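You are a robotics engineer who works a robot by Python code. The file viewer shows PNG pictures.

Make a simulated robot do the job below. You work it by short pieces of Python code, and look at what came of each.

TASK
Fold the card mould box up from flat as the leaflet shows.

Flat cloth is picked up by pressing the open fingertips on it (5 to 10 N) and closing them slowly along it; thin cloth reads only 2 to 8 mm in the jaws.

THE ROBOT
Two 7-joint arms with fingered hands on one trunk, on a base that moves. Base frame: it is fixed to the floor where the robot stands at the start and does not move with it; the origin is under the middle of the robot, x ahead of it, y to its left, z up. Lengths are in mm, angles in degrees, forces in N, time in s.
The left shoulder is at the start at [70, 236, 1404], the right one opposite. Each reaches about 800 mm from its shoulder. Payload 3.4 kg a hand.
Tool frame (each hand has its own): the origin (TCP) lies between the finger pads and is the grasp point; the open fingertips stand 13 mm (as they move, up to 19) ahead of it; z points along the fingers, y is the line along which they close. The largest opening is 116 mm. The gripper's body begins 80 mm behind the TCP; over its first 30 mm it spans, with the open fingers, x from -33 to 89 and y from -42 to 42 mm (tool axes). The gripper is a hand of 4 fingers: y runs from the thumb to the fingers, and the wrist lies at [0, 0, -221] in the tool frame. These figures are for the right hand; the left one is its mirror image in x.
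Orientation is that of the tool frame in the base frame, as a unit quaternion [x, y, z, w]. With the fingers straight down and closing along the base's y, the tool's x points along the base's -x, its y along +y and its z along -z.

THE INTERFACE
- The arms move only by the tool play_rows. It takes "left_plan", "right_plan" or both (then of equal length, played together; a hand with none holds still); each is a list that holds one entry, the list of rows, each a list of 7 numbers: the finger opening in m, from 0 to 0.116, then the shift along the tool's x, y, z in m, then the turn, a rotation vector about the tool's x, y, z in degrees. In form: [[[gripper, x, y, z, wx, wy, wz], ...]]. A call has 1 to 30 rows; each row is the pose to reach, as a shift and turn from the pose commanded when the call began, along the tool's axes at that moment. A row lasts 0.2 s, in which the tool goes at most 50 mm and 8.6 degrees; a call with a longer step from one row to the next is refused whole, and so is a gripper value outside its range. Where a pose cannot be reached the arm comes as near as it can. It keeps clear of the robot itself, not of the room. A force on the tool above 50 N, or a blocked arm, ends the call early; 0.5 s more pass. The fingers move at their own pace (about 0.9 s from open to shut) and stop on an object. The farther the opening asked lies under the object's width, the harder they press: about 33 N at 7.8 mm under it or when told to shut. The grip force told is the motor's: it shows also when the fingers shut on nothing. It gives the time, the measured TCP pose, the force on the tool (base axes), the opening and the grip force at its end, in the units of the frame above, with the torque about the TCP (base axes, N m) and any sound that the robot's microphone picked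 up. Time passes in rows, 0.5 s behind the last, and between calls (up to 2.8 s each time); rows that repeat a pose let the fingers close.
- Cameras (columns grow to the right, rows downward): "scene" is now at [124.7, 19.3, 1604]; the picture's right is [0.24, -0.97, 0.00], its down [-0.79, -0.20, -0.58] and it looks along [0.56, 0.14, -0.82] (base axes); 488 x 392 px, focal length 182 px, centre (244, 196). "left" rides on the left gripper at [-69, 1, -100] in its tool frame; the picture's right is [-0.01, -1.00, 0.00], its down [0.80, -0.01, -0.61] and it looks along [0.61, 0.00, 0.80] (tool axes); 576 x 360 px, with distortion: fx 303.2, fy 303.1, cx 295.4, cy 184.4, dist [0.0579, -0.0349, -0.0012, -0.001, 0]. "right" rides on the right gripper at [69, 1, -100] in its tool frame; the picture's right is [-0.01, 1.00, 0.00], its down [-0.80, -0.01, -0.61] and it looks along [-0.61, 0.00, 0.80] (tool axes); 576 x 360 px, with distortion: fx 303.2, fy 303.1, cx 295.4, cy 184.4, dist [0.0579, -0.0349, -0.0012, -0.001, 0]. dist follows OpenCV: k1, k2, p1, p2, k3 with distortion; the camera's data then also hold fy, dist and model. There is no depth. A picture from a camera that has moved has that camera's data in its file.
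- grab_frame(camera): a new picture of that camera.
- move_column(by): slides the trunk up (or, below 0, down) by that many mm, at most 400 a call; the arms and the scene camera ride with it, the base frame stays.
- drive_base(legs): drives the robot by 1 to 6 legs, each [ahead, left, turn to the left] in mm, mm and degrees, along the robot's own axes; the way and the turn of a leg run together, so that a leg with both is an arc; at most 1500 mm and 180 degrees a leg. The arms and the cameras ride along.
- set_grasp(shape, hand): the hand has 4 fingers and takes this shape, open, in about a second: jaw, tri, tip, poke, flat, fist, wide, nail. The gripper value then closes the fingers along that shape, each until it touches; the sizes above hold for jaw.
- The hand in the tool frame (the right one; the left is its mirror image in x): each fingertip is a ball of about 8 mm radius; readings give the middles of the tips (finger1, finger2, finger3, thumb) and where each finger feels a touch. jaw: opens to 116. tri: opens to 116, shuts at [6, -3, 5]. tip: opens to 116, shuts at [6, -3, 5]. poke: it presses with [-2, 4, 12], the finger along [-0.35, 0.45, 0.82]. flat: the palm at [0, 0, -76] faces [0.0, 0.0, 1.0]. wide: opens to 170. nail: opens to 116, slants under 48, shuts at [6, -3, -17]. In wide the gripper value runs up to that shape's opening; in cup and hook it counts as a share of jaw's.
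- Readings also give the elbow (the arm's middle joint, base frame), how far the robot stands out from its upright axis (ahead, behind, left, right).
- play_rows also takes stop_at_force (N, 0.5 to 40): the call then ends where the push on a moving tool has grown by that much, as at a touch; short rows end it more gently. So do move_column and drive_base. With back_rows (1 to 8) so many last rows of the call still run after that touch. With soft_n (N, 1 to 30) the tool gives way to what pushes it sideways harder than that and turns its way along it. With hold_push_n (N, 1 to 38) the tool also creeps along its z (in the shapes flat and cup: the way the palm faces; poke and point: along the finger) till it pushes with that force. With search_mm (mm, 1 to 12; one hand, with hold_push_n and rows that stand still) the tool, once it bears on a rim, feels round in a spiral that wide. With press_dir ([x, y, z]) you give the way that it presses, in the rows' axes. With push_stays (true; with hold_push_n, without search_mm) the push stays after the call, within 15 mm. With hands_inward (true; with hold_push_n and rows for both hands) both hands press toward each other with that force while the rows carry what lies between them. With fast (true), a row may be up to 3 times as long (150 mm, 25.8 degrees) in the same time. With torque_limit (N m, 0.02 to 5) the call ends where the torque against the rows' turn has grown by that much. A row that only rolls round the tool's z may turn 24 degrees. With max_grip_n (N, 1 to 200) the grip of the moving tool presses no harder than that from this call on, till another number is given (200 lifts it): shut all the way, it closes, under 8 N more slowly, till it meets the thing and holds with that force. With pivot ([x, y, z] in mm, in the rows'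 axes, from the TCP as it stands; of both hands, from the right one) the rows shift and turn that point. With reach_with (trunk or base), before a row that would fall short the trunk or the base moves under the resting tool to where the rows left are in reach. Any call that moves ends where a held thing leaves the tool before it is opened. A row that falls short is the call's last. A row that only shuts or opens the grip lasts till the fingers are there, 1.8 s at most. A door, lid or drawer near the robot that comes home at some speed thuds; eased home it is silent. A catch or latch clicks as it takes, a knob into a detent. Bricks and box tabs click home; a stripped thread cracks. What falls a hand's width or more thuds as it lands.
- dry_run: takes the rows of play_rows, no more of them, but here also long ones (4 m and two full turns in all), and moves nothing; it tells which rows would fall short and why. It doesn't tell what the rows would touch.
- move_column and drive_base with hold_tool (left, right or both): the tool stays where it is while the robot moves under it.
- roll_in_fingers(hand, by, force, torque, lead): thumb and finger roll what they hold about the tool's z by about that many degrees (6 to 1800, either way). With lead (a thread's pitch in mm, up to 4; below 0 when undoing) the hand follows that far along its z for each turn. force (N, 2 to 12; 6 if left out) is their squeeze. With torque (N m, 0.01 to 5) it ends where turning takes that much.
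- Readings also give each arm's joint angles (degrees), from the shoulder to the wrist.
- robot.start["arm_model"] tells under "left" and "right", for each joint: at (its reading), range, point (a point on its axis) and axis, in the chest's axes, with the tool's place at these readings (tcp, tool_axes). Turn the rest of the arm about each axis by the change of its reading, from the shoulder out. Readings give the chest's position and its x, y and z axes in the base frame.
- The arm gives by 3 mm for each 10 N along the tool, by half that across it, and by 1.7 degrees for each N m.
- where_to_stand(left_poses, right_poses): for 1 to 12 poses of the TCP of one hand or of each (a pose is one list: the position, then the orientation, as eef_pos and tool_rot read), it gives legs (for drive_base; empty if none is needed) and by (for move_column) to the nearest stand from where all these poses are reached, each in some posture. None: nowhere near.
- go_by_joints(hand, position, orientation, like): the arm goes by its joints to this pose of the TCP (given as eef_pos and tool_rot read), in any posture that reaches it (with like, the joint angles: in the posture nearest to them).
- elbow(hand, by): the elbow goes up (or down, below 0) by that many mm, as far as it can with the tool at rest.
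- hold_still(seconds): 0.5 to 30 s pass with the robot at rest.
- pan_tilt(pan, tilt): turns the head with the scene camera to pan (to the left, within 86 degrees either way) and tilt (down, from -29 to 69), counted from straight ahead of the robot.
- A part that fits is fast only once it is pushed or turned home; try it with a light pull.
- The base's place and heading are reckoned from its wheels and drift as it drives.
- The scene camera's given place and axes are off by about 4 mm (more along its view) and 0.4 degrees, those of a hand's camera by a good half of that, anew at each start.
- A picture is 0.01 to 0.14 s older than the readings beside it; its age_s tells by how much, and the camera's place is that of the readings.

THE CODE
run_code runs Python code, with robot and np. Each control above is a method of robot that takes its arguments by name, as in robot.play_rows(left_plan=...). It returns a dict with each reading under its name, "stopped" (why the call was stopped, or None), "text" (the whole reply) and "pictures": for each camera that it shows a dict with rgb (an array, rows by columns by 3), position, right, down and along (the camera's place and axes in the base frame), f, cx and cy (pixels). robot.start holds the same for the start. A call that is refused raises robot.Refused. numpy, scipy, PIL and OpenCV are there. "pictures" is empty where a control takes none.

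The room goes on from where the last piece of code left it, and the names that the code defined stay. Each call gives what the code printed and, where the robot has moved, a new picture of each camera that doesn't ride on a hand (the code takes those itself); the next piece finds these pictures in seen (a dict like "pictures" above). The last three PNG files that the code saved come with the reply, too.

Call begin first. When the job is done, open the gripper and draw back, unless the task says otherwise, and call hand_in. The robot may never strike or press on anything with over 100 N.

Request:
begin()

```text
The code runs in /workdir/runs/start0.
time_s: 0.0
left_eef_pos: [455.3, 330.7, 1098.5]
left_tool_rot: [0.0, 1.0, -0.001, -0.002]
left_ft_force: [0.2, -0.2, 0.2]
left_wrist_torque: [-0.02, 0.01, -0.03]
left_opening: 115.7
left_grip_force: 0.1
left_shape: jaw
left_fingertips: [[-19.1, 65.8, 4.9], [19.3, 65.0, 4.7], [18.8, -66.4, 5.2], [-19.7, -66.2, 5.2]]
left_joint angles: [39.9, 61.2, -43.1, 103.4, -111.1, 95.3, -58.3]
left_elbow: [181.8, 465.1, 1304.1]
right_eef_pos: [342.3, -58.7, 1075.1]
right_tool_rot: [0.001, 1.0, -0.001, -0.001]
right_ft_force: [0.3, -0.1, -1.1]
right_wrist_torque: [-0.01, -0.02, 0.02]
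right_opening: 115.8
right_grip_force: 0.1
right_shape: jaw
right_fingertips: [[19.9, 66.0, 4.4], [-19.3, 66.0, 4.9], [-18.9, -66.5, 4.7], [18.8, -66.7, 4.0]]
right_joint angles: [31.8, 22.7, -55.4, 120.0, 43.1, -114.7, -20.6]
right_elbow: [221.3, -320.0, 1190.9]
trunk travel left (down, up): [-910.0, 30.0]
robot x, y, heading: [0.3, -1.6, -0.0]
stands out: [552.0, 263.0, 542.0, 388.0]
chest position: [4.3, 1.8, 1403.8]
chest axes: [[1.0, 0.0, -0.0023], [0.0, 1.0, -0.001], [0.0023, 0.001, 1.0]]
head pan, tilt: [14.0, 54.6]
at 0 s; pictures: scene
```

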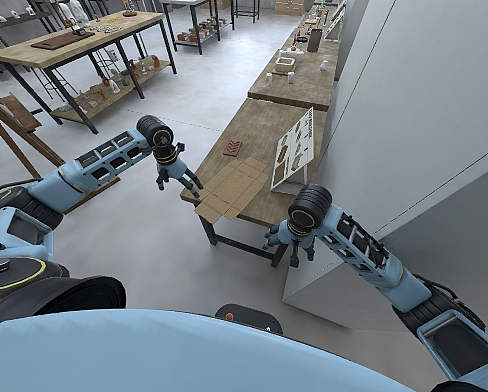

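```python
from PIL import Image
import numpy as np, cv2
print(robot.start.keys())
print(robot.start['text'])
for c in ['scene','left','right']:
    r=robot.grab_frame(camera=c)
    p=r['pictures'][c]
    print({k:v for k,v in p.items() if k!='rgb'})
    im=Image.fromarray(p['rgb'])
    im.resize((im.width*2,im.height*2),Image.LANCZOS).save(f'{c}.png')
```

```text
dict_keys(['stopped', 'text', 'time_s', 'left_eef_pos', 'left_tool_rot', 'left_ft_force', 'left_wrist_torque', 'left_opening', 'left_grip_force', 'left_shape', 'left_fingertips', 'left_joint angles', 'left_elbow', 'right_eef_pos', 'right_tool_rot', 'right_ft_force', 'right_wrist_torque', 'right_opening', 'right_grip_force', 'right_shape', 'right_fingertips', 'right_joint angles', 'right_elbow', 'trunk travel left (down, up)', 'robot x, y, heading', 'stands out', 'chest position', 'chest axes', 'head pan, tilt', 'pictures', 'arm_model'])
time_s: 0.0
left_eef_pos: [455.3, 330.7, 1098.5]
left_tool_rot: [0.0, 1.0, -0.001, -0.002]
left_ft_force: [0.2, -0.2, 0.2]
left_wrist_torque: [-0.02, 0.01, -0.03]
left_opening: 115.7
left_grip_force: 0.1
left_shape: jaw
left_fingertips: [[-19.1, 65.8, 4.9], [19.3, 65.0, 4.7], [18.8, -66.4, 5.2], [-19.7, -66.2, 5.2]]
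left_joint angles: [39.9, 61.2, -43.1, 103.4, -111.1, 95.3, -58.3]
left_elbow: [181.8, 465.1, 1304.1]
right_eef_pos: [342.3, -58.7, 1075.1]
right_tool_rot: [0.001, 1.0, -0.001, -0.001]
right_ft_force: [0.3, -0.1, -1.1]
right_wrist_torque: [-0.01, -0.02, 0.02]
right_opening: 115.8
right_grip_force: 0.1
right_shape: jaw
right_fingertips: [[19.9, 66.0, 4.4], [-19.3, 66.0, 4.9], [-18.9, -66.5, 4.7], [18.8, -66.7, 4.0]]
right_joint angles: [31.8, 22.7, -55.4, 120.0, 43.1, -114.7, -20.6]
right_elbow: [221.3, -320.0, 1190.9]
trunk travel left (down, up): [-910.0, 30.0]
robot x, y, heading: [0.3, -1.6, -0.0]
stands out: [552.0, 263.0, 542.0, 388.0]
chest position: [4.3, 1.8, 1403.8]
chest axes: [[1.0, 0.0, -0.0023], [0.0, 1.0, -0.001], [0.0023, 0.001, 1.0]]
head pan, tilt: [14.0, 54.6]
{'position': array([ 124.7,   19.3, 1604. ]), 'right': array([ 2.423e-01, -9.702e-01,  4.000e-04]), 'down': array([-0.7921, -0.198 , -0.5774]), 'along': array([ 0.5603,  0.1396, -0.8165]), 'f': 182.3, 'cx': 244.0, 'cy': 196.0, 'age_s': 0.026}
{'position': array([ 526.6,  332.1, 1198.3]), 'right': array([ 8.9e-03, -1.0e+00, -3.0e-04]), 'down': array([-0.7946, -0.0074,  0.6071]), 'along': array([-0.6071, -0.0052, -0.7946]), 'f': 303.2, 'cx': 295.4, 'cy': 184.4, 'fy': 303.1, 'dist': array([ 0.0579, -0.0349, -0.0012, -0.001 ,  0.    ]), 'model': 'radial', 'age_s': 0.043}
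{'position': array([ 273.8,  -57.9, 1175.5]), 'right': array([ 0.0111,  0.9999, -0.0016]), 'down': array([ 0.7966, -0.0078,  0.6044]), 'along': array([ 0.6043, -0.008 , -0.7967]), 'f': 303.2, 'cx': 295.4, 'cy': 184.4, 'fy': 303.1, 'dist': array([ 0.0579, -0.0349, -0.0012, -0.001 ,  0.    ]), 'model': 'radial', 'age_s': 0.027}
at 0 s; pictures: scene.png, left.png, right.png
```

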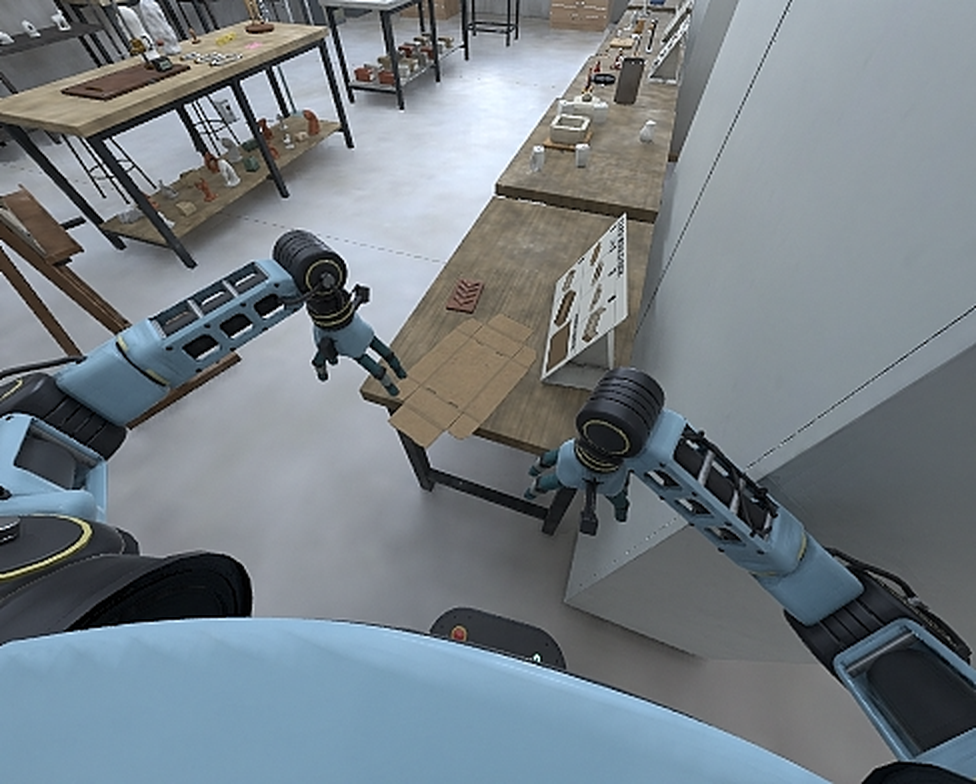

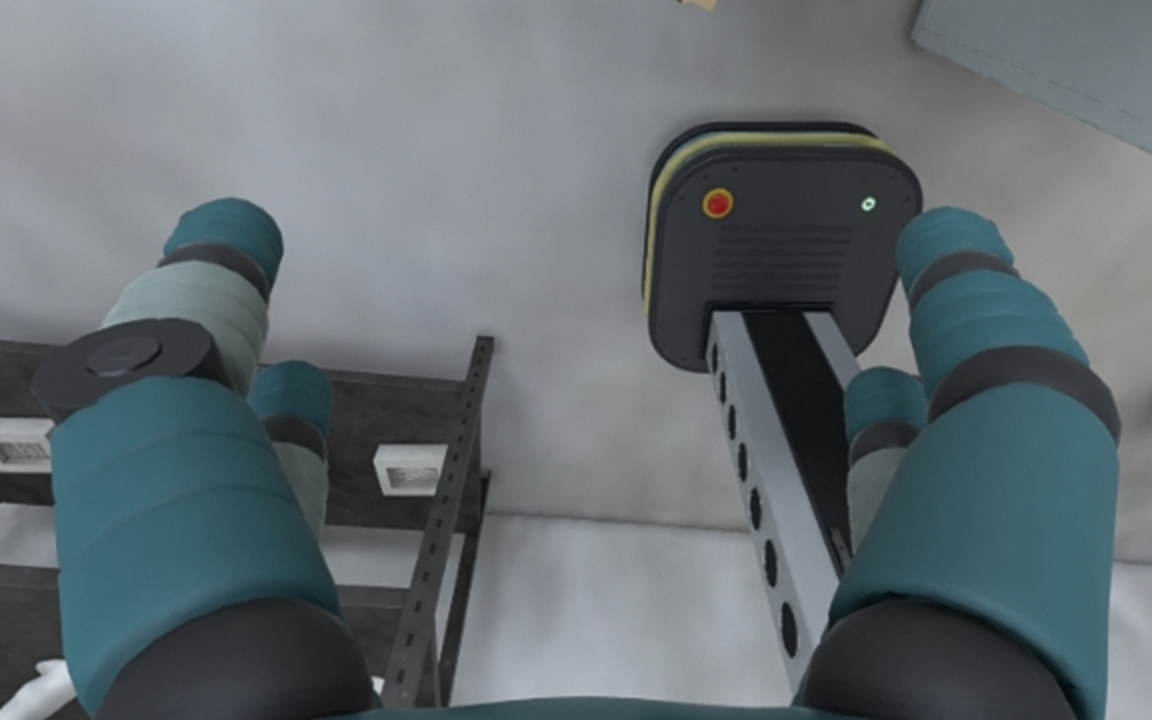

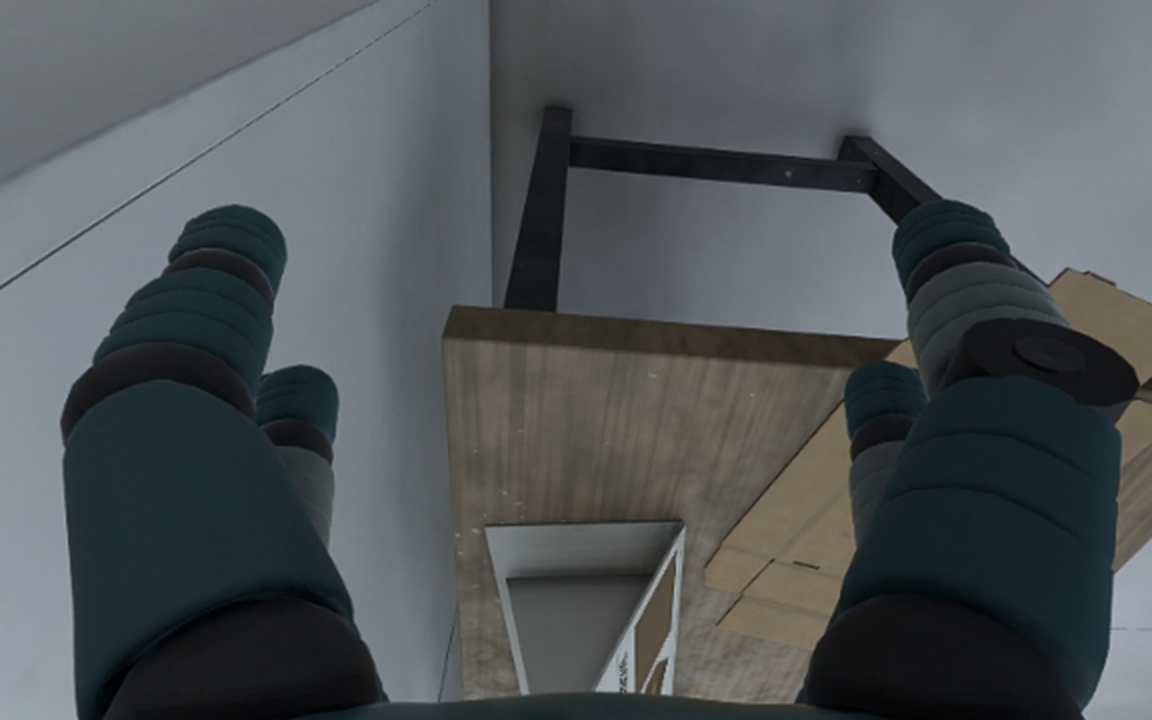

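```python
import json
from scipy.spatial.transform import Rotation as R, Slerp
print(robot.start['arm_model'])
lib = r'''
import numpy as np, cv2, time
from PIL import Image
from scipy.spatial.transform import Rotation as R, Slerp
np.set_printoptions(precision=1, suppress=True)
def K_of(p):
    return np.array([[p['f'],0,p['cx']],[0,p.get('fy',p['f']),p['cy']],[0,0,1.]])
def ray(p,u,v):
    if 'dist' in p:
        xy=cv2.undistortPoints(np.array([[[u,v]]],float),K_of(p),np.array(p['dist'],float))[0,0]
    else:
        xy=np.array([(u-p['cx'])/p['f'],(v-p['cy'])/p['f']])
    d=xy[0]*np.array(p['right'])+xy[1]*np.array(p['down'])+np.array(p['along'])
    return np.array(p['position'],float), d/np.linalg.norm(d)
def onz(p,u,v,z):
    o,d=ray(p,u,v); return o+d*(z-o[2])/d[2]
def proj(p,P):
    P=np.atleast_2d(np.array(P,float))-np.array(p['position'])
    M=np.array([p['right'],p['down'],p['along']])
    C=P@M.T
    uv,_=cv2.projectPoints(C.reshape(-1,1,3),np.zeros(3),np.zeros(3),K_of(p),np.array(p.get('dist',np.zeros(5)),float))
    return uv.reshape(-1,2)
def tri(obs):
    A=np.zeros((3,3)); b=np.zeros(3)
    for p,u,v in obs:
        o,d=ray(p,u,v); M=np.eye(3)-np.outer(d,d); A+=M; b+=M@o
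    X=np.linalg.solve(A,b)
    return X,[float(np.linalg.norm(proj(p,X)[0]-[u,v])) for p,u,v in obs]
def save(p,name,s=2,box=None,gain=1.0):
    a=p['rgb'] if isinstance(p,dict) else p
    a=np.clip(a.astype(float)*gain,0,255).astype(np.uint8)
    im=Image.fromarray(a)
    if box: im=im.crop(box)
    im.resize((int(im.width*s),int(im.height*s)),Image.LANCZOS).save(name)
'''
open('lib.py','w').write(lib); exec(lib)
ps=robot.grab_frame(camera='scene')['pictures']['scene']
pr=robot.grab_frame(camera='right')['pictures']['right']
pl=robot.grab_frame(camera='left')['pictures']['left']
save(ps,'a.png',6,(170,90,340,250))
print(tri([(ps,543/2,381/2),(pr,684/2,521/2)]))
print(tri([(ps,548/2,534/2),(pr,558/2,108/2)]))
print(tri([(ps,430/2,490/2),(pr,855/2,140/2)]))
```

```text
{'left': {'at': [39.87, 61.22, -43.11, 103.37, -111.09, 95.3, -58.34], 'range': [[-66.0, 170.0], [-23.0, 147.0], [-147.0, 147.0], [2.0, 144.0], [-164.0, 164.0], [-115.0, 115.0], [-172.0, 172.0]], 'point': [[66.8, 167.8, 0.4], [66.8, 234.7, 0.5], [92.2, 306.7, -29.7], [178.5, 465.1, -99.9], [275.6, 436.6, -100.8], [450.5, 328.7, -81.3], [450.7, 328.8, -136.3]], 'axis': [[0.0, -1.0, -0.001], [0.766, -0.0006, 0.6428], [-0.3095, -0.8768, 0.3679], [-0.1122, -0.3506, -0.9298], [-0.8472, 0.5228, -0.0949], [0.5249, 0.8511, 0.0027], [-0.0037, -0.0009, 1.0]], 'slides': [False, False, False, False, False, False, False], 'tcp': [451.3, 328.9, -302.7], 'tool_axes': [[-1.0, 0.0, -0.0037], [0.0, 1.0, 0.0009], [0.0037, 0.0009, -1.0]]}, 'right': {'at': [31.85, 22.72, -55.37, 119.98, 43.05, -114.69, -20.57], 'range': [[-66.0, 170.0], [-23.0, 147.0], [-147.0, 147.0], [2.0, 144.0], [-164.0, 164.0], [-115.0, 115.0], [-172.0, 172.0]], 'point': [[66.8, -170.5, 0.1], [66.8, -237.4, 0.0], [106.9, -269.1, -64.2], [219.0, -321.1, -213.2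], [271.5, -237.3, -191.5], [337.4, -61.8, -105.0], [337.5, -61.8, -160.0]], 'axis': [[0.0, -1.0, -0.001], [-0.8483, 0.0005, -0.5296], [0.4885, -0.3855, -0.7828], [0.5818, -0.5247, 0.6214], [0.3192, 0.8501, 0.4189], [0.9358, -0.3525, 0.0021], [0.0025, 0.0004, -1.0]], 'slides': [False, False, False, False, False, False, False], 'tcp': [337.9, -61.7, -326.4], 'tool_axes': [[-1.0, 0.0012, -0.0025], [0.0012, 1.0, 0.0004], [0.0025, 0.0004, -1.0]]}}
(array([747.8,  22.3, 798.3]), [0.8096425491386374, 2.278123995929776])
(array([ 520.9, -112.3,  190.9]), [0.06913351370944251, 0.16195405858895012])
(array([609. , 396.6,  81. ]), [0.031148882099973792, 0.07962510520929685])
at 0 s; pictures: a.png
```

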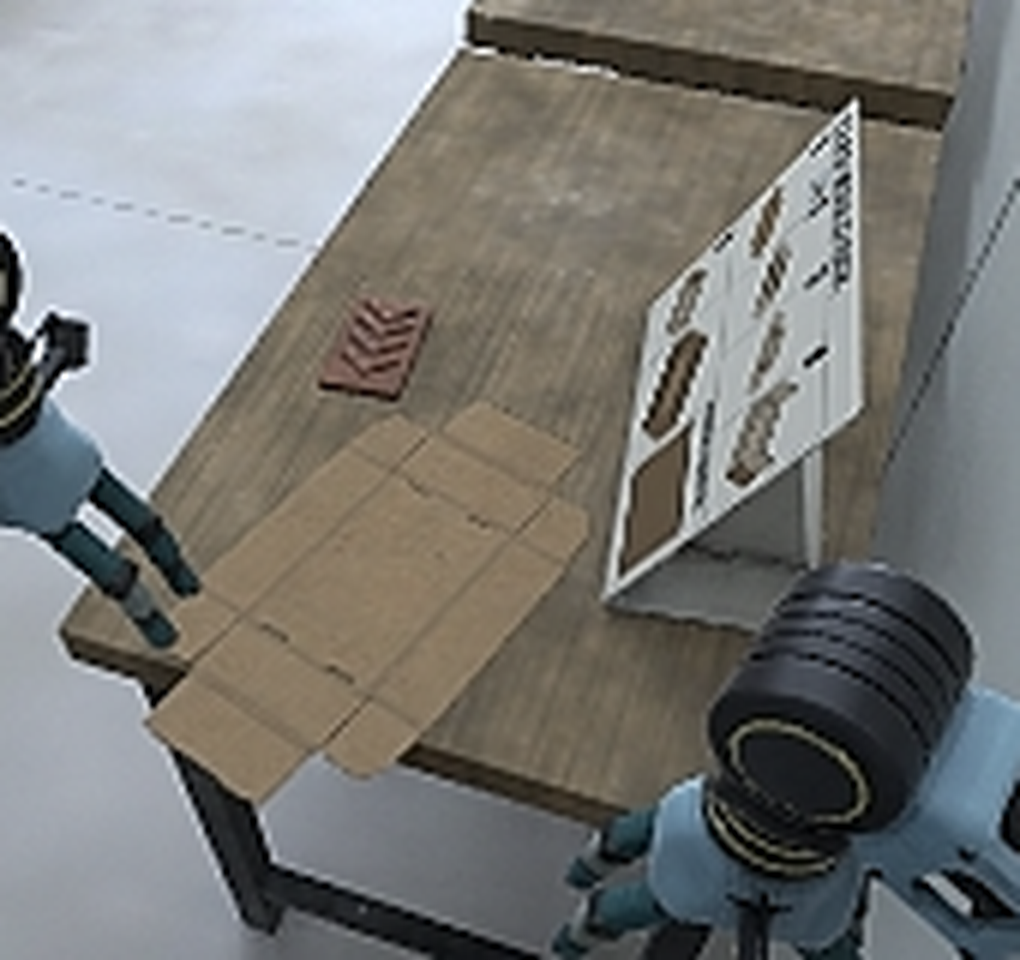

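```python
def S(u,v): return (170+u/6-0.5,90+v/6-0.5)
for z in (780,800,850):
  print('z',z)
  for n,(u,v) in dict(tableNL=(62,628),tableFL=(468,48),tableFR=(945,130),b1=(147,718),b2=(255,802),b3=(480,402),b4=(583,450),base1=(245,610),base2=(370,695),base3=(510,533),base4=(393,470),leaf_n=(607,598),leaf_f=(650,303),tile=(375,350)).items():
    print(n,onz(ps,*S(u,v),z))
  print('tableNR',onz(pr,443/2,337/2,z), onz(pr,884/2,362/2,z))
print(tri([(ps,*S(607,598)),(pr,684/2,521/2)]))
print(tri([(ps,*S(255,802)),(pr,1068/2,268/2)]))
print(tri([(ps,*S(587,540)),(pr,705/2,570/2)]))
```

```text
z 780
tableNL [615.5 510.2 780. ]
tableFL [1746.4  391.6  780. ]
tableFR [1688.4 -296.7  780. ]
b1 [543.9 395.1 780. ]
b2 [489.6 275.3 780. ]
b3 [1005.7  201.9  780. ]
b4 [960.9  80.4 780. ]
base1 [676.5 352.5 780. ]
base2 [614.3 211.9 780. ]
base3 [830.1 130.8 780. ]
base4 [884.6 266.4 780. ]
leaf_n [773.1  24.6 780. ]
leaf_f [1218.9   45.6  780. ]
tile [1060.   336.7  780. ]
tableNR [ 541.4 -177.5  780. ] [569.4 173.7 780. ]
z 800
tableNL [603.6 498.3 800. ]
tableFL [1707.1  382.6  800. ]
tableFR [1650.4 -289.   800. ]
b1 [533.7 385.9 800. ]
b2 [480.8 269.1 800. ]
b3 [984.4 197.5 800. ]
b4 [940.6  79.  800. ]
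base1 [663.1 344.4 800. ]
base2 [602.4 207.2 800. ]
base3 [812.9 128.1 800. ]
base4 [866.1 260.4 800. ]
leaf_n [757.4  24.5 800. ]
leaf_f [1192.3   44.9  800. ]
tile [1037.3  329.   800. ]
tableNR [ 527.8 -171.4  800. ] [554.5 162.  800. ]
z 850
tableNL [573.8 468.5 850. ]
tableFL [1608.7  360.   850. ]
tableFR [1555.6 -269.8  850. ]
b1 [508.3 363.1 850. ]
b2 [458.6 253.5 850. ]
b3 [930.9 186.4 850. ]
b4 [889.9  75.3 850. ]
base1 [629.6 324.2 850. ]
base2 [572.7 195.5 850. ]
base3 [770.1 121.3 850. ]
base4 [820.  245.4 850. ]
leaf_n [718.   24.1 850. ]
leaf_f [1125.9   43.3  850. ]
tile [980.5 309.8 850. ]
tableNR [ 494.  -156.3  850. ] [517.1 132.7 850. ]
(array([772.7,  27.6, 777.7]), [0.6185793128669094, 1.7001783866672464])
(array([484.6, 272.9, 788. ]), [0.2839723822872952, 1.058893222216469])
(array([825.9,  54.4, 795.8]), [0.020837914177112584, 0.07569552730296349])
at 0 s; pictures: none, as the robot has not moved
```

```python
ims=[]
P={}
for pan,tilt in [(80,45),(40,40),(-10,35),(-70,45)]:
    r=robot.pan_tilt(pan=pan,tilt=tilt)
    p=robot.grab_frame(camera='scene')['pictures']['scene']; P[pan]=p
    ims.append(p['rgb'])
a=np.vstack([np.hstack(ims[:2]),np.hstack(ims[2:])])
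save(a,'a.png',1.6)
r=robot.pan_tilt(pan=14,tilt=50)
print(onz(ps,567/2,603/2,0))
```

```text
[ 339.9 -238.9    0. ]
at 8 s; pictures: scene, a.png
```

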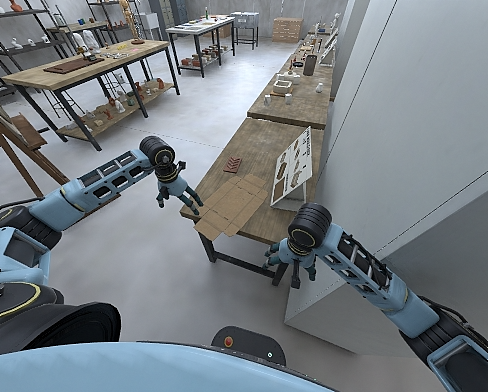

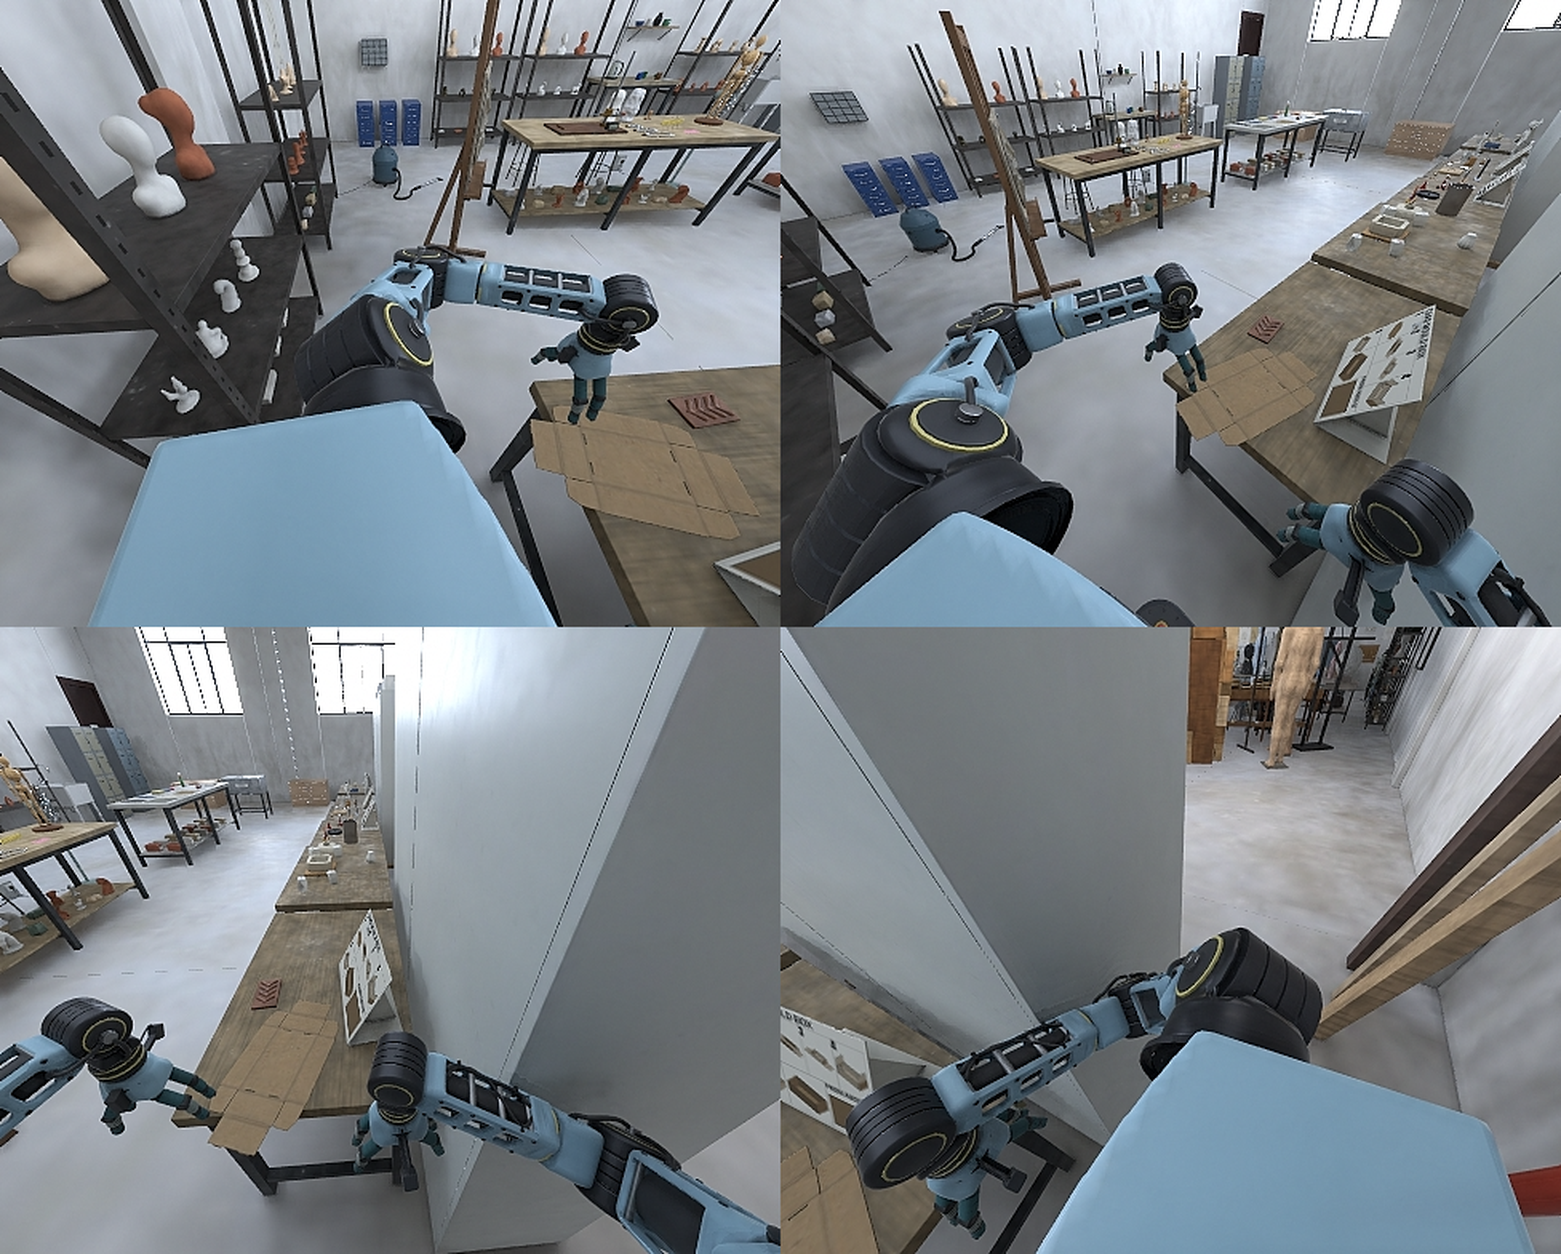

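```python
p=P[80]
for n,(u,v) in dict(easel1=(425,245),easel2=(490,255),shelf=(320,313),tabLeg=(510,235)).items():
    print(n,onz(p,u/1.6,v/1.6,0))
p=P[40]
for n,(u,v) in dict(easel1=(1015,300),easel2=(1080,283),shelf=(890,350),tabLeg=(1090,255),tabLeg2=(1213,233)).items():
    print(n,onz(p,u/1.6-488,v/1.6,0))
print('shelf post',onz(pl,485/2,338/2,0))
print('base',[onz(pl,u/2,v/2,250) for u,v in [(660,150),(900,150),(650,350),(780,122)]])
```

```text
easel1 [ 862.  2577.3    0. ]
easel2 [1440.2 2291.     0. ]
shelf [-198.9 1770.5    0. ]
tabLeg [1804.1 2607.7   -0. ]
easel1 [ 822. 2508.    0.]
easel2 [1371.2 2279.2    0. ]
shelf [ -92.  2640.3    0. ]
tabLeg [1787.  2654.5    0. ]
tabLeg2 [3157.5 1906.9    0. ]
shelf post [-298.7  577.8    0. ]
base [array([225.1, 223.5, 250. ]), array([ 225.3, -141.5,  250. ]), array([-151.4,  212.5,  250. ]), array([266.2,  48.6, 250. ])]
at 8 s; pictures: none, as the robot has not moved
```

```python
r=robot.drive_base(legs=[[100,1000,0],[800,0,0],[0,0,-96]])
print(r['text'])
r=robot.pan_tilt(pan=0,tilt=45)
ps=robot.grab_frame(camera='scene')['pictures']['scene']
save(ps,'a.png',3,(90,60,400,330))
```

```text
time_s: 23.0
left_eef_pos: [1194.8, 514.6, 1097.7]
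left_tool_rot: [0.738, 0.674, -0.001, 0.0]
left_ft_force: [-0.5, -0.2, 0.1]
left_wrist_torque: [-0.02, -0.02, -0.02]
left_opening: 115.7
left_grip_force: 0.1
left_shape: jaw
left_fingertips: [[-19.1, 65.8, 4.9], [19.3, 65.0, 4.7], [18.8, -66.4, 5.2], [-19.7, -66.2, 5.2]]
left_joint angles: [40.0, 61.2, -43.1, 103.3, -111.0, 95.4, -58.4]
left_elbow: [1355.8, 775.7, 1303.8]
right_eef_pos: [817.4, 662.3, 1074.2]
right_tool_rot: [0.738, 0.674, 0.001, -0.002]
right_ft_force: [-0.2, 0.4, 0.8]
right_wrist_torque: [0.01, 0.01, 0.01]
right_opening: 115.8
right_grip_force: 0.1
right_shape: jaw
right_fingertips: [[19.9, 66.0, 4.4], [-19.3, 66.0, 4.9], [-18.9, -66.5, 4.7], [18.8, -66.7, 4.0]]
right_joint angles: [31.9, 22.7, -55.4, 120.0, 43.1, -114.8, -20.5]
right_elbow: [569.5, 808.2, 1187.6]
trunk travel left (down, up): [-910.0, 30.0]
robot x, y, heading: [907.9, 998.3, -95.2]
stands out: [552.0, 263.0, 542.0, 388.0]
chest position: [909.7, 995.2, 1403.7]
chest axes: [[-0.0901, -0.9959, -0.0024], [0.9959, -0.0901, -0.0006], [0.0004, -0.0025, 1.0]]
head pan, tilt: [13.9, 49.9]
at 24 s; pictures: scene, a.png
```

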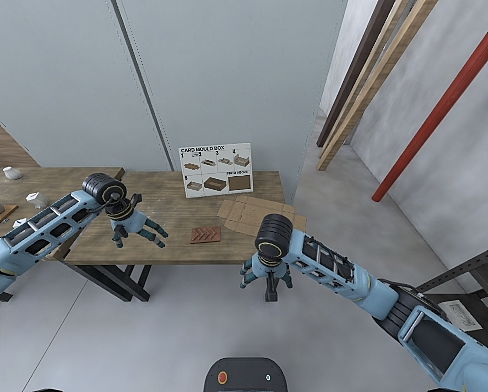

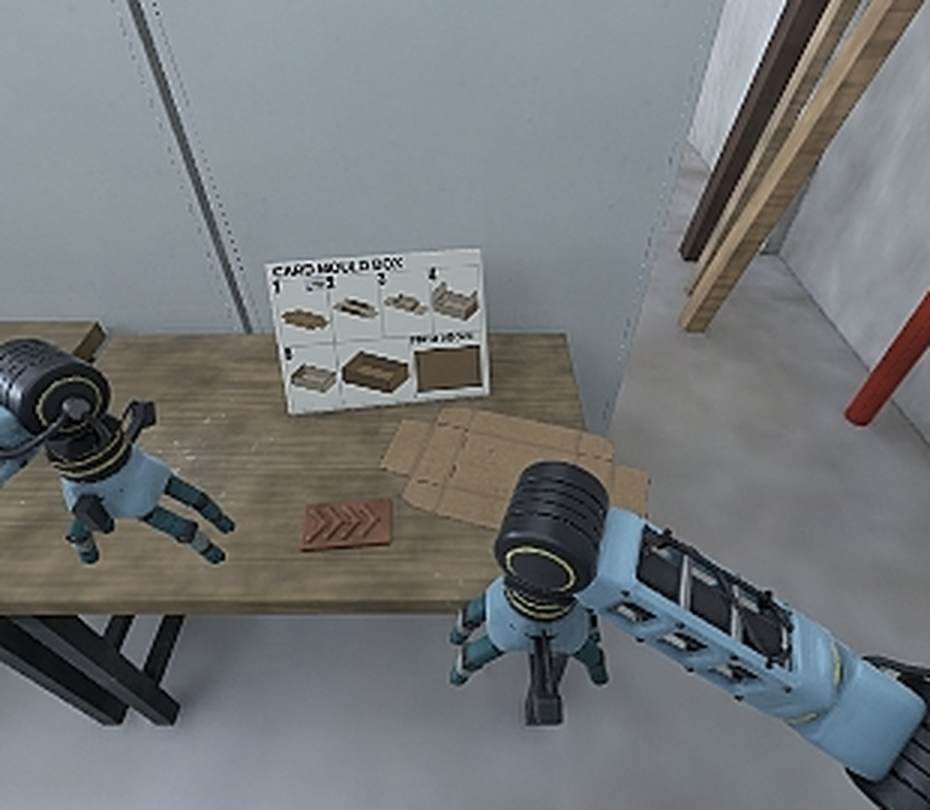

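```python
lib2 = r'''
ST={}
LAST={'r':None}
def upd(r):
    LAST['r']=r
    for h in ('left','right'):
        if h+'_eef_pos' in r:
            ST[h]=(np.array(r[h+'_eef_pos'],float),R.from_quat(r[h+'_tool_rot']))
    return r
GR={'left':0.116,'right':0.116}
CMD={}
def sync(hands=('left','right')):
    for h in hands: CMD[h]=ST[h]
def show(r,hands=('left','right')):
    print('t',r['time_s'],'stopped',r['stopped'], [ (k,r[k]) for k in r if 'sound' in k or 'heard' in k])
    for h in hands:
        if h+'_eef_pos' not in r: continue
        print(' ',h,'W',toW(r[h+'_eef_pos']),'F',vW(r[h+'_ft_force']),'T',np.round(vW(r[h+'_wrist_torque']),2).tolist(),'op',r[h+'_opening'],'g',r[h+'_grip_force'],[ (k,r[k]) for k in r if k.startswith(h) and 'touch' in k])
WF={'R':R.identity(),'o':np.zeros(3)}
def toW(p): return WF['R'].inv().apply(np.array(p,float)-WF['o'])
def frW(p): return WF['R'].apply(np.array(p,float))+WF['o']
def vW(v): return WF['R'].inv().apply(np.array(v,float))
def poseW(h,cmd=True):
    p,q=(CMD if cmd else ST)[h]; return toW(p),WF['R'].inv()*q
def ori(z,y=None,x=None):
    z=np.array(z,float); z/=np.linalg.norm(z)
    if y is not None:
        y=np.array(y,float); y-=z*(y@z); y/=np.linalg.norm(y); x=np.cross(y,z)
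    else:
        x=np.array(x,float); x-=z*(x@z); x/=np.linalg.norm(x); y=np.cross(z,x)
    return R.from_matrix(np.array([x,y,z]).T)
def interp(a,b,n):
    (p0,q0,g0),(p1,q1,g1)=a,b
    rv=(q0.inv()*q1).as_rotvec()
    return [(p0+(p1-p0)*t,q0*R.from_rotvec(rv*t),g0+(g1-g0)*t) for t in np.arange(1,n+1)/n]
def nsteps(a,b,mm,deg):
    return max(1,int(np.ceil(max(np.linalg.norm(b[0]-a[0])/mm,np.degrees((a[1].inv()*b[1]).magnitude())/deg)-1e-9)))
def rows_of(h,seq):
    p0,q0=poseW(h)
    out=[]
    for p,q,g in seq:
        out.append([float(np.clip(g,0,0.17))]+(q0.inv().apply(p-p0)/1000).tolist()+np.degrees((q0.inv()*q).as_rotvec()).tolist())
    return out
def fill(h,w,prev):
    p=prev[0] if w[0] is None else np.array(w[0],float)
    q=prev[1] if len(w)<2 or w[1] is None else w[1]
    g=prev[2] if len(w)<3 or w[2] is None else w[2]
    return (p,q,g)
def plan(left=None,right=None,mm=35,deg=7):
    W={h:w for h,w in (('left',left),('right',right)) if w is not None}
    prev={h:poseW(h)+(GR[h],) for h in W}
    seq={h:[] for h in W}
    for i in range(max(len(w) for w in W.values())):
        nx={h:fill(h,W[h][min(i,len(W[h])-1)],prev[h]) for h in W}
        n=max(nsteps(prev[h],nx[h],mm,deg) for h in W)
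        for h in W: seq[h]+=interp(prev[h],nx[h],n)
        prev=nx
    return seq
def dry(left=None,right=None):
    W={h:w for h,w in (('left',left),('right',right)) if w is not None}
    a={}
    for h in W:
        prev=poseW(h)+(GR[h],); s=[]
        for w in W[h]:
            prev=fill(h,w,prev); s.append(prev)
        a[h+'_plan']=[rows_of(h,s)]
    r=robot.dry_run(**a); return r['text']
def go(left=None,right=None,mm=35,deg=7,hold=0,quiet=False,resync=True,**kw):
    seq=plan(left,right,mm,deg)
    for h in seq: seq[h]+= [seq[h][-1]]*hold
    N=len(next(iter(seq.values())))
    k=int(np.ceil(N/30)); per=int(np.ceil(N/k))
    for i in range(0,N,per):
        a={h+'_plan':[rows_of(h,seq[h][i:i+per])] for h in seq}
        r=upd(robot.play_rows(**a,**kw))
        for h in seq:
            p,q,g=seq[h][i:i+per][-1]; GR[h]=g
            CMD[h]=(frW(p),WF['R']*q)
        if r['stopped'] or 'hold_push_n' in kw or 'soft_n' in kw or 'reach_with' in kw:
            sync(seq.keys())
            if r['stopped']: break
        else:
            for h in seq:
                e=np.linalg.norm(CMD[h][0]-ST[h][0]); ea=np.degrees((CMD[h][1].inv()*ST[h][1]).magnitude())
                f=np.linalg.norm(r[h+'_ft_force'])
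                if e>2.5+0.4*f or ea>1.5+0.3*f: print('  !! off',h,round(e,1),round(ea,1)); sync([h])
                elif resync and f<1.5 and e>1.2: sync([h])
    if not quiet: show(r,seq.keys())
    ex=[l for l in r['text'].split('\n') if not l.startswith(('time_s','left_','right_','trunk tr','robot x','stands out','chest','head pan'))]
    if ex: print('  >>',ex)
    return r
def cam(c):
    p=dict(robot.grab_frame(camera=c)['pictures'][c])
    p['position']=toW(p['position'])
    for k in ('right','down','along'): p[k]=vW(p[k])
    return p
def joints(h,p,q,like=None):
    kw={} if like is None else {'like':list(like)}
    r=upd(robot.go_by_joints(hand=h,position=frW(p).tolist(),orientation=(WF['R']*q).as_quat().tolist(),**kw)); sync([h]); show(r,[h]); return r
def jn(): 
    r=LAST['r']
    for h in ('left','right'): print(h,r[h+'_joint angles'],'elbow',toW(r[h+'_elbow']))
    print('chest',toW(r['chest position']))
'''
open('lib2.py','w').write(lib2); exec(lib2)
r=upd(robot.drive_base(legs=[[200,-60,0]])); sync()
x,y,hd=r['robot x, y, heading']
WF['R']=R.from_euler('z',hd,degrees=True); WF['o']=np.array([x,y,0.])
show(r); jn()
ps=cam('scene'); save(ps,'a.png',3,(90,60,400,330))
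```

```text
t 26.8 stopped None []
  left W [ 454.1  332.8 1099.8] F [ 0.5  0.1 -0.5] T [0.03, 0.01, 0.01] op 115.7 g 0.2 []
  right W [ 340.4  -57.6 1076.6] F [ 0.3  1.5 -0.5] T [0.0, -0.02, -0.01] op 115.8 g 0.1 []
left [39.9, 61.2, -43.1, 103.3, -111.0, 95.4, -58.4] elbow [ 180.9  464.7 1302.8]
right [31.9, 22.6, -55.4, 120.0, 43.1, -114.8, -20.5] elbow [ 219.9 -318.3 1191.4]
chest [   0.6    3.7 1403.7]
at 27 s; pictures: scene, a.png
```

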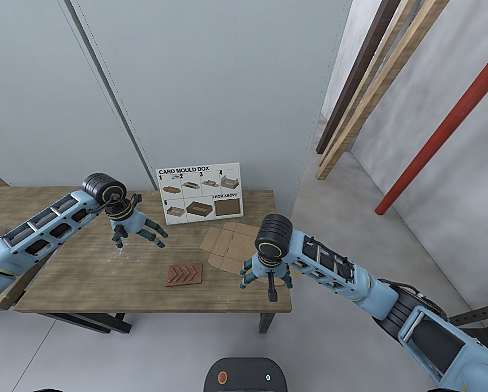

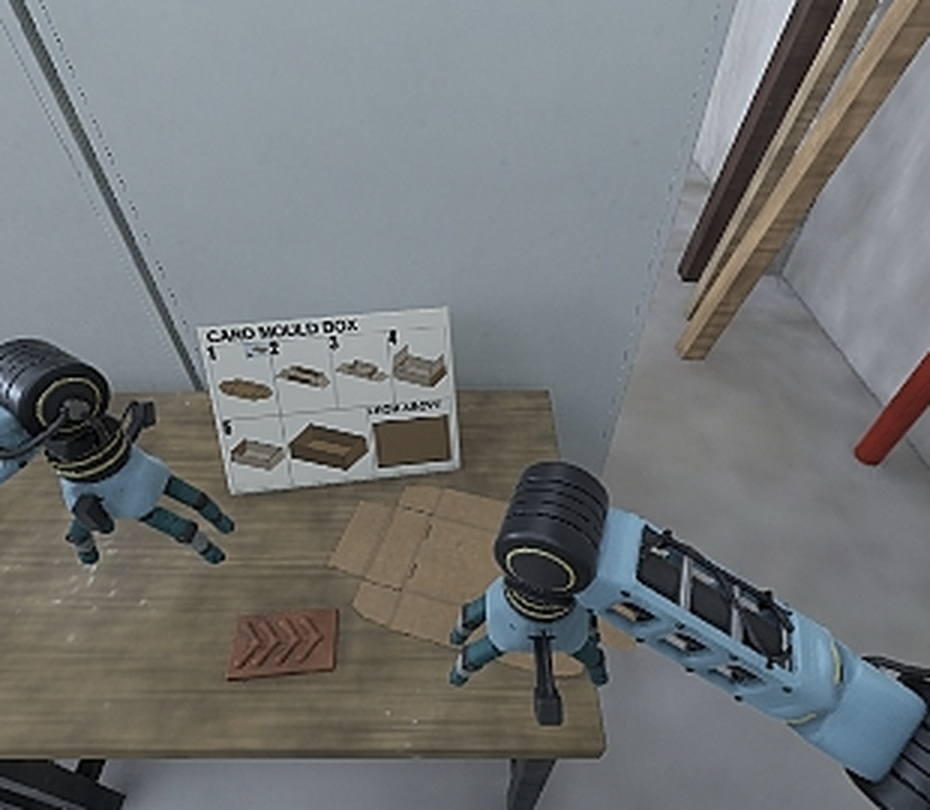

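```python
def S(u,v): return (90+u/3-0.5,60+v/3-0.5)
ZT=783
for n,(u,v) in dict(lfBL=(231,493),lfBR=(461,469),tNR=(603,752),tNL=(0,752),tFR=(549,392),tile1=(228,680),tile2=(337,610),b=(330,567),b2=(365,500)).items():
    print(n,onz(ps,*S(u,v),ZT))
for u,v in [(198,327),(449,307)]:
    print([onz(ps,*S(u,v),z) for z in (1000,1050,1100)])
# hand pose: camera horizontal-ish. tool z tilted forward
def campose(h,campos,look,up=(0,0,1)):
    # returns TCP pose with hand camera at campos looking along look; picture-up = up
    s=1 if h=='right' else -1
    along=np.array(look,float); along/=np.linalg.norm(along)
    dn=-np.array(up,float); dn-=along*(dn@along); dn/=np.linalg.norm(dn)
    rt=np.cross(dn,along)
    Mw=np.array([rt,dn,along]).T
    a=np.array([-0.607*s,0,0.795]); d=np.array([-0.795*s,0,-0.607]); 
    Mt=np.array([np.cross(d,a),d,a]).T
    q=R.from_matrix(Mw@np.linalg.inv(Mt))
    return np.array(campos)-q.apply([69*s,1,-100]),q
p,q=campose('right',(480,60,1130),(1,0.1,-0.6),up=(0,0,-1))
print(p,q.as_matrix().round(2))
print(dry(right=[(p,q)]))
```

```text
lfBL [744.5 435.9 783. ]
lfBR [801.5   6.4 783. ]
tNR [ 323.3 -182.9  783. ]
tNL [324.  616.1 783. ]
tFR [1019.8 -189.   783. ]
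tile1 [414.  341.5 783. ]
tile2 [518.3 201.3 783. ]
b [592.7 225.1 783. ]
b2 [728.6 183.7 783. ]
[array([ 966.8,  499.2, 1000. ]), array([ 899.3,  459. , 1050. ]), array([ 831.7,  418.8, 1100. ])]
[array([1032.2,   29.9, 1000. ]), array([ 959.3,   27.7, 1050. ]), array([ 886.5,   25.6, 1100. ])]
[ 580.8   69.1 1062.8] [[-0.9 -0.1  0.4]
 [-0.1  1.   0. ]
 [-0.4  0.  -0.9]]
every row is in reach
right fingertips at the last pose, as now bent (base frame): [[909.0, 234.0, 1051.0], [909.0, 198.0, 1065.0], [777.0, 197.0, 1065.0], [777.0, 232.0, 1051.0]]
at 27 s; pictures: scene
```

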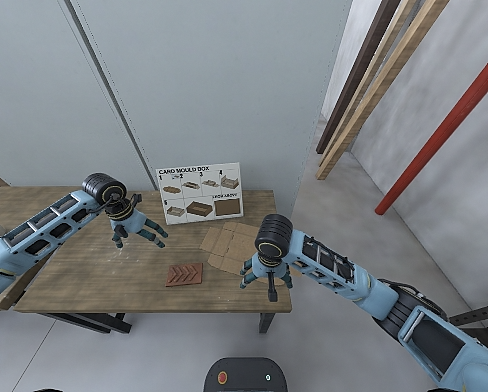

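```python
r=upd(robot.set_grasp(shape='wide',hand='right')); GR['right']=0.17
p,q=campose('right',(510,180,1080),(0.92,0.12,-0.42),up=(0,0,-1))
print(p,dry(right=[(p,q)]))
go(right=[(p,q)]); jn()
pr=cam('right'); save(pr['rgb'][::-1,::-1],'a.png',2.5,gain=1.3)
```

```text
[ 617.4  193.  1024.6] right hand would fall short: row 1 (row 1: the arm would meet the robot's body; short by 87.0 mm and 7.0 degrees; no clear posture reaches the last pose from here; it does with the base 71.0 mm ahead and 71.0 to the left; with reach_with the robot looks for a place from which the rows are in reach)
right fingertips at the last pose, as now bent (base frame): [[1056.0, 197.0, 1027.0], [1058.0, 163.0, 1045.0], [870.0, 155.0, 1045.0], [869.0, 189.0, 1027.0]]
  !! off right 88.0 7.0
t 30.8 stopped None []
  right W [ 553.6  133.2 1035.4] F [-0.8  0.6 -0.6] T [0.01, 0.01, -0.02] op 169.0 g 0.0 []
  >> ["right hand out of reach, approached as far as the arm can: row 9 (row 9: the arm would meet the robot's body; short by 17.0 mm and 1.0 degrees)", "right joints allow a turn about the tool's z of: [30.0, -140.0]"]
left [40.0, 61.2, -43.1, 103.5, -111.0, 95.5, -58.1] elbow [ 180.9  464.7 1302.8]
right [59.5, -18.7, -71.8, 42.1, 32.9, -72.3, -34.9] elbow [ 290.4 -122.4 1283.3]
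chest [   2.1    2.7 1404.4]
at 31 s; pictures: scene, a.png
```

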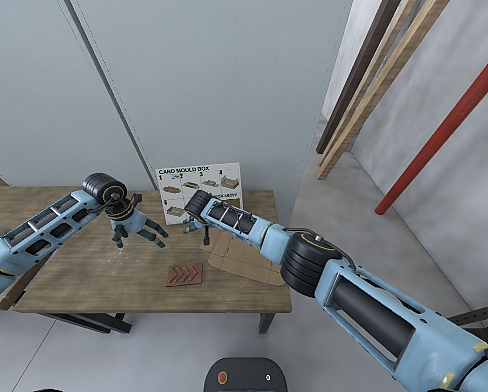

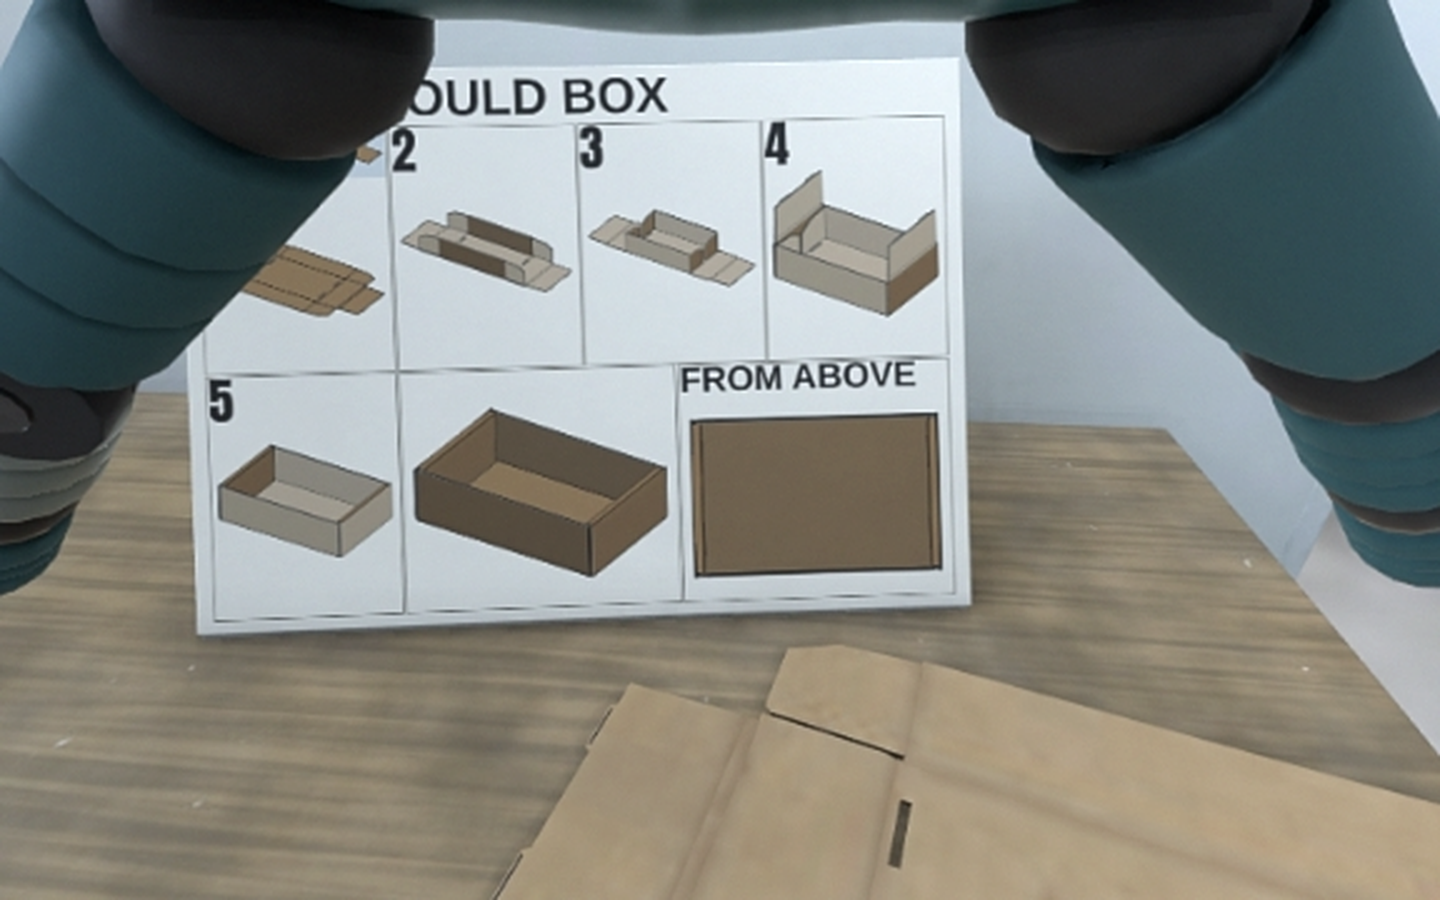

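```python
save(pr['rgb'][::-1,::-1],'b.png',5,(150,40,390,150),gain=1.2)
p,q=campose('right',(470,110,1100),(0.85,0.52,-0.22),up=(0,0,-1))
t=dry(right=[(p,q)]); print(p,t)
if t.startswith('every'):
    go(right=[(p,q)]); jn()
    pr2=cam('right'); save(pr2['rgb'][::-1,::-1],'a.png',2.5,gain=1.3)
```

```text
[ 570.5  170.3 1068.1] every row is in reach
right fingertips at the last pose, as now bent (base frame): [[1021.0, 280.0, 1067.0], [1034.0, 254.0, 1092.0], [866.0, 171.0, 1092.0], [853.0, 196.0, 1067.0]]
t 32.9 stopped None []
  right W [ 570.1  171.6 1069.5] F [-1.3 -0.1 -0.3] T [0.02, -0.01, -0.02] op 169.0 g 0.0 []
  >> ["right joints allow a turn about the tool's z of: [100.0, -160.0]"]
left [39.9, 61.2, -43.1, 103.5, -111.0, 95.5, -58.2] elbow [ 180.9  464.7 1302.8]
right [57.5, -7.5, -77.1, 61.4, 27.4, -56.0, -46.9] elbow [ 297.6 -172.1 1265.9]
chest [   2.1    2.9 1404.4]
at 33 s; pictures: scene, b.png, a.png
```

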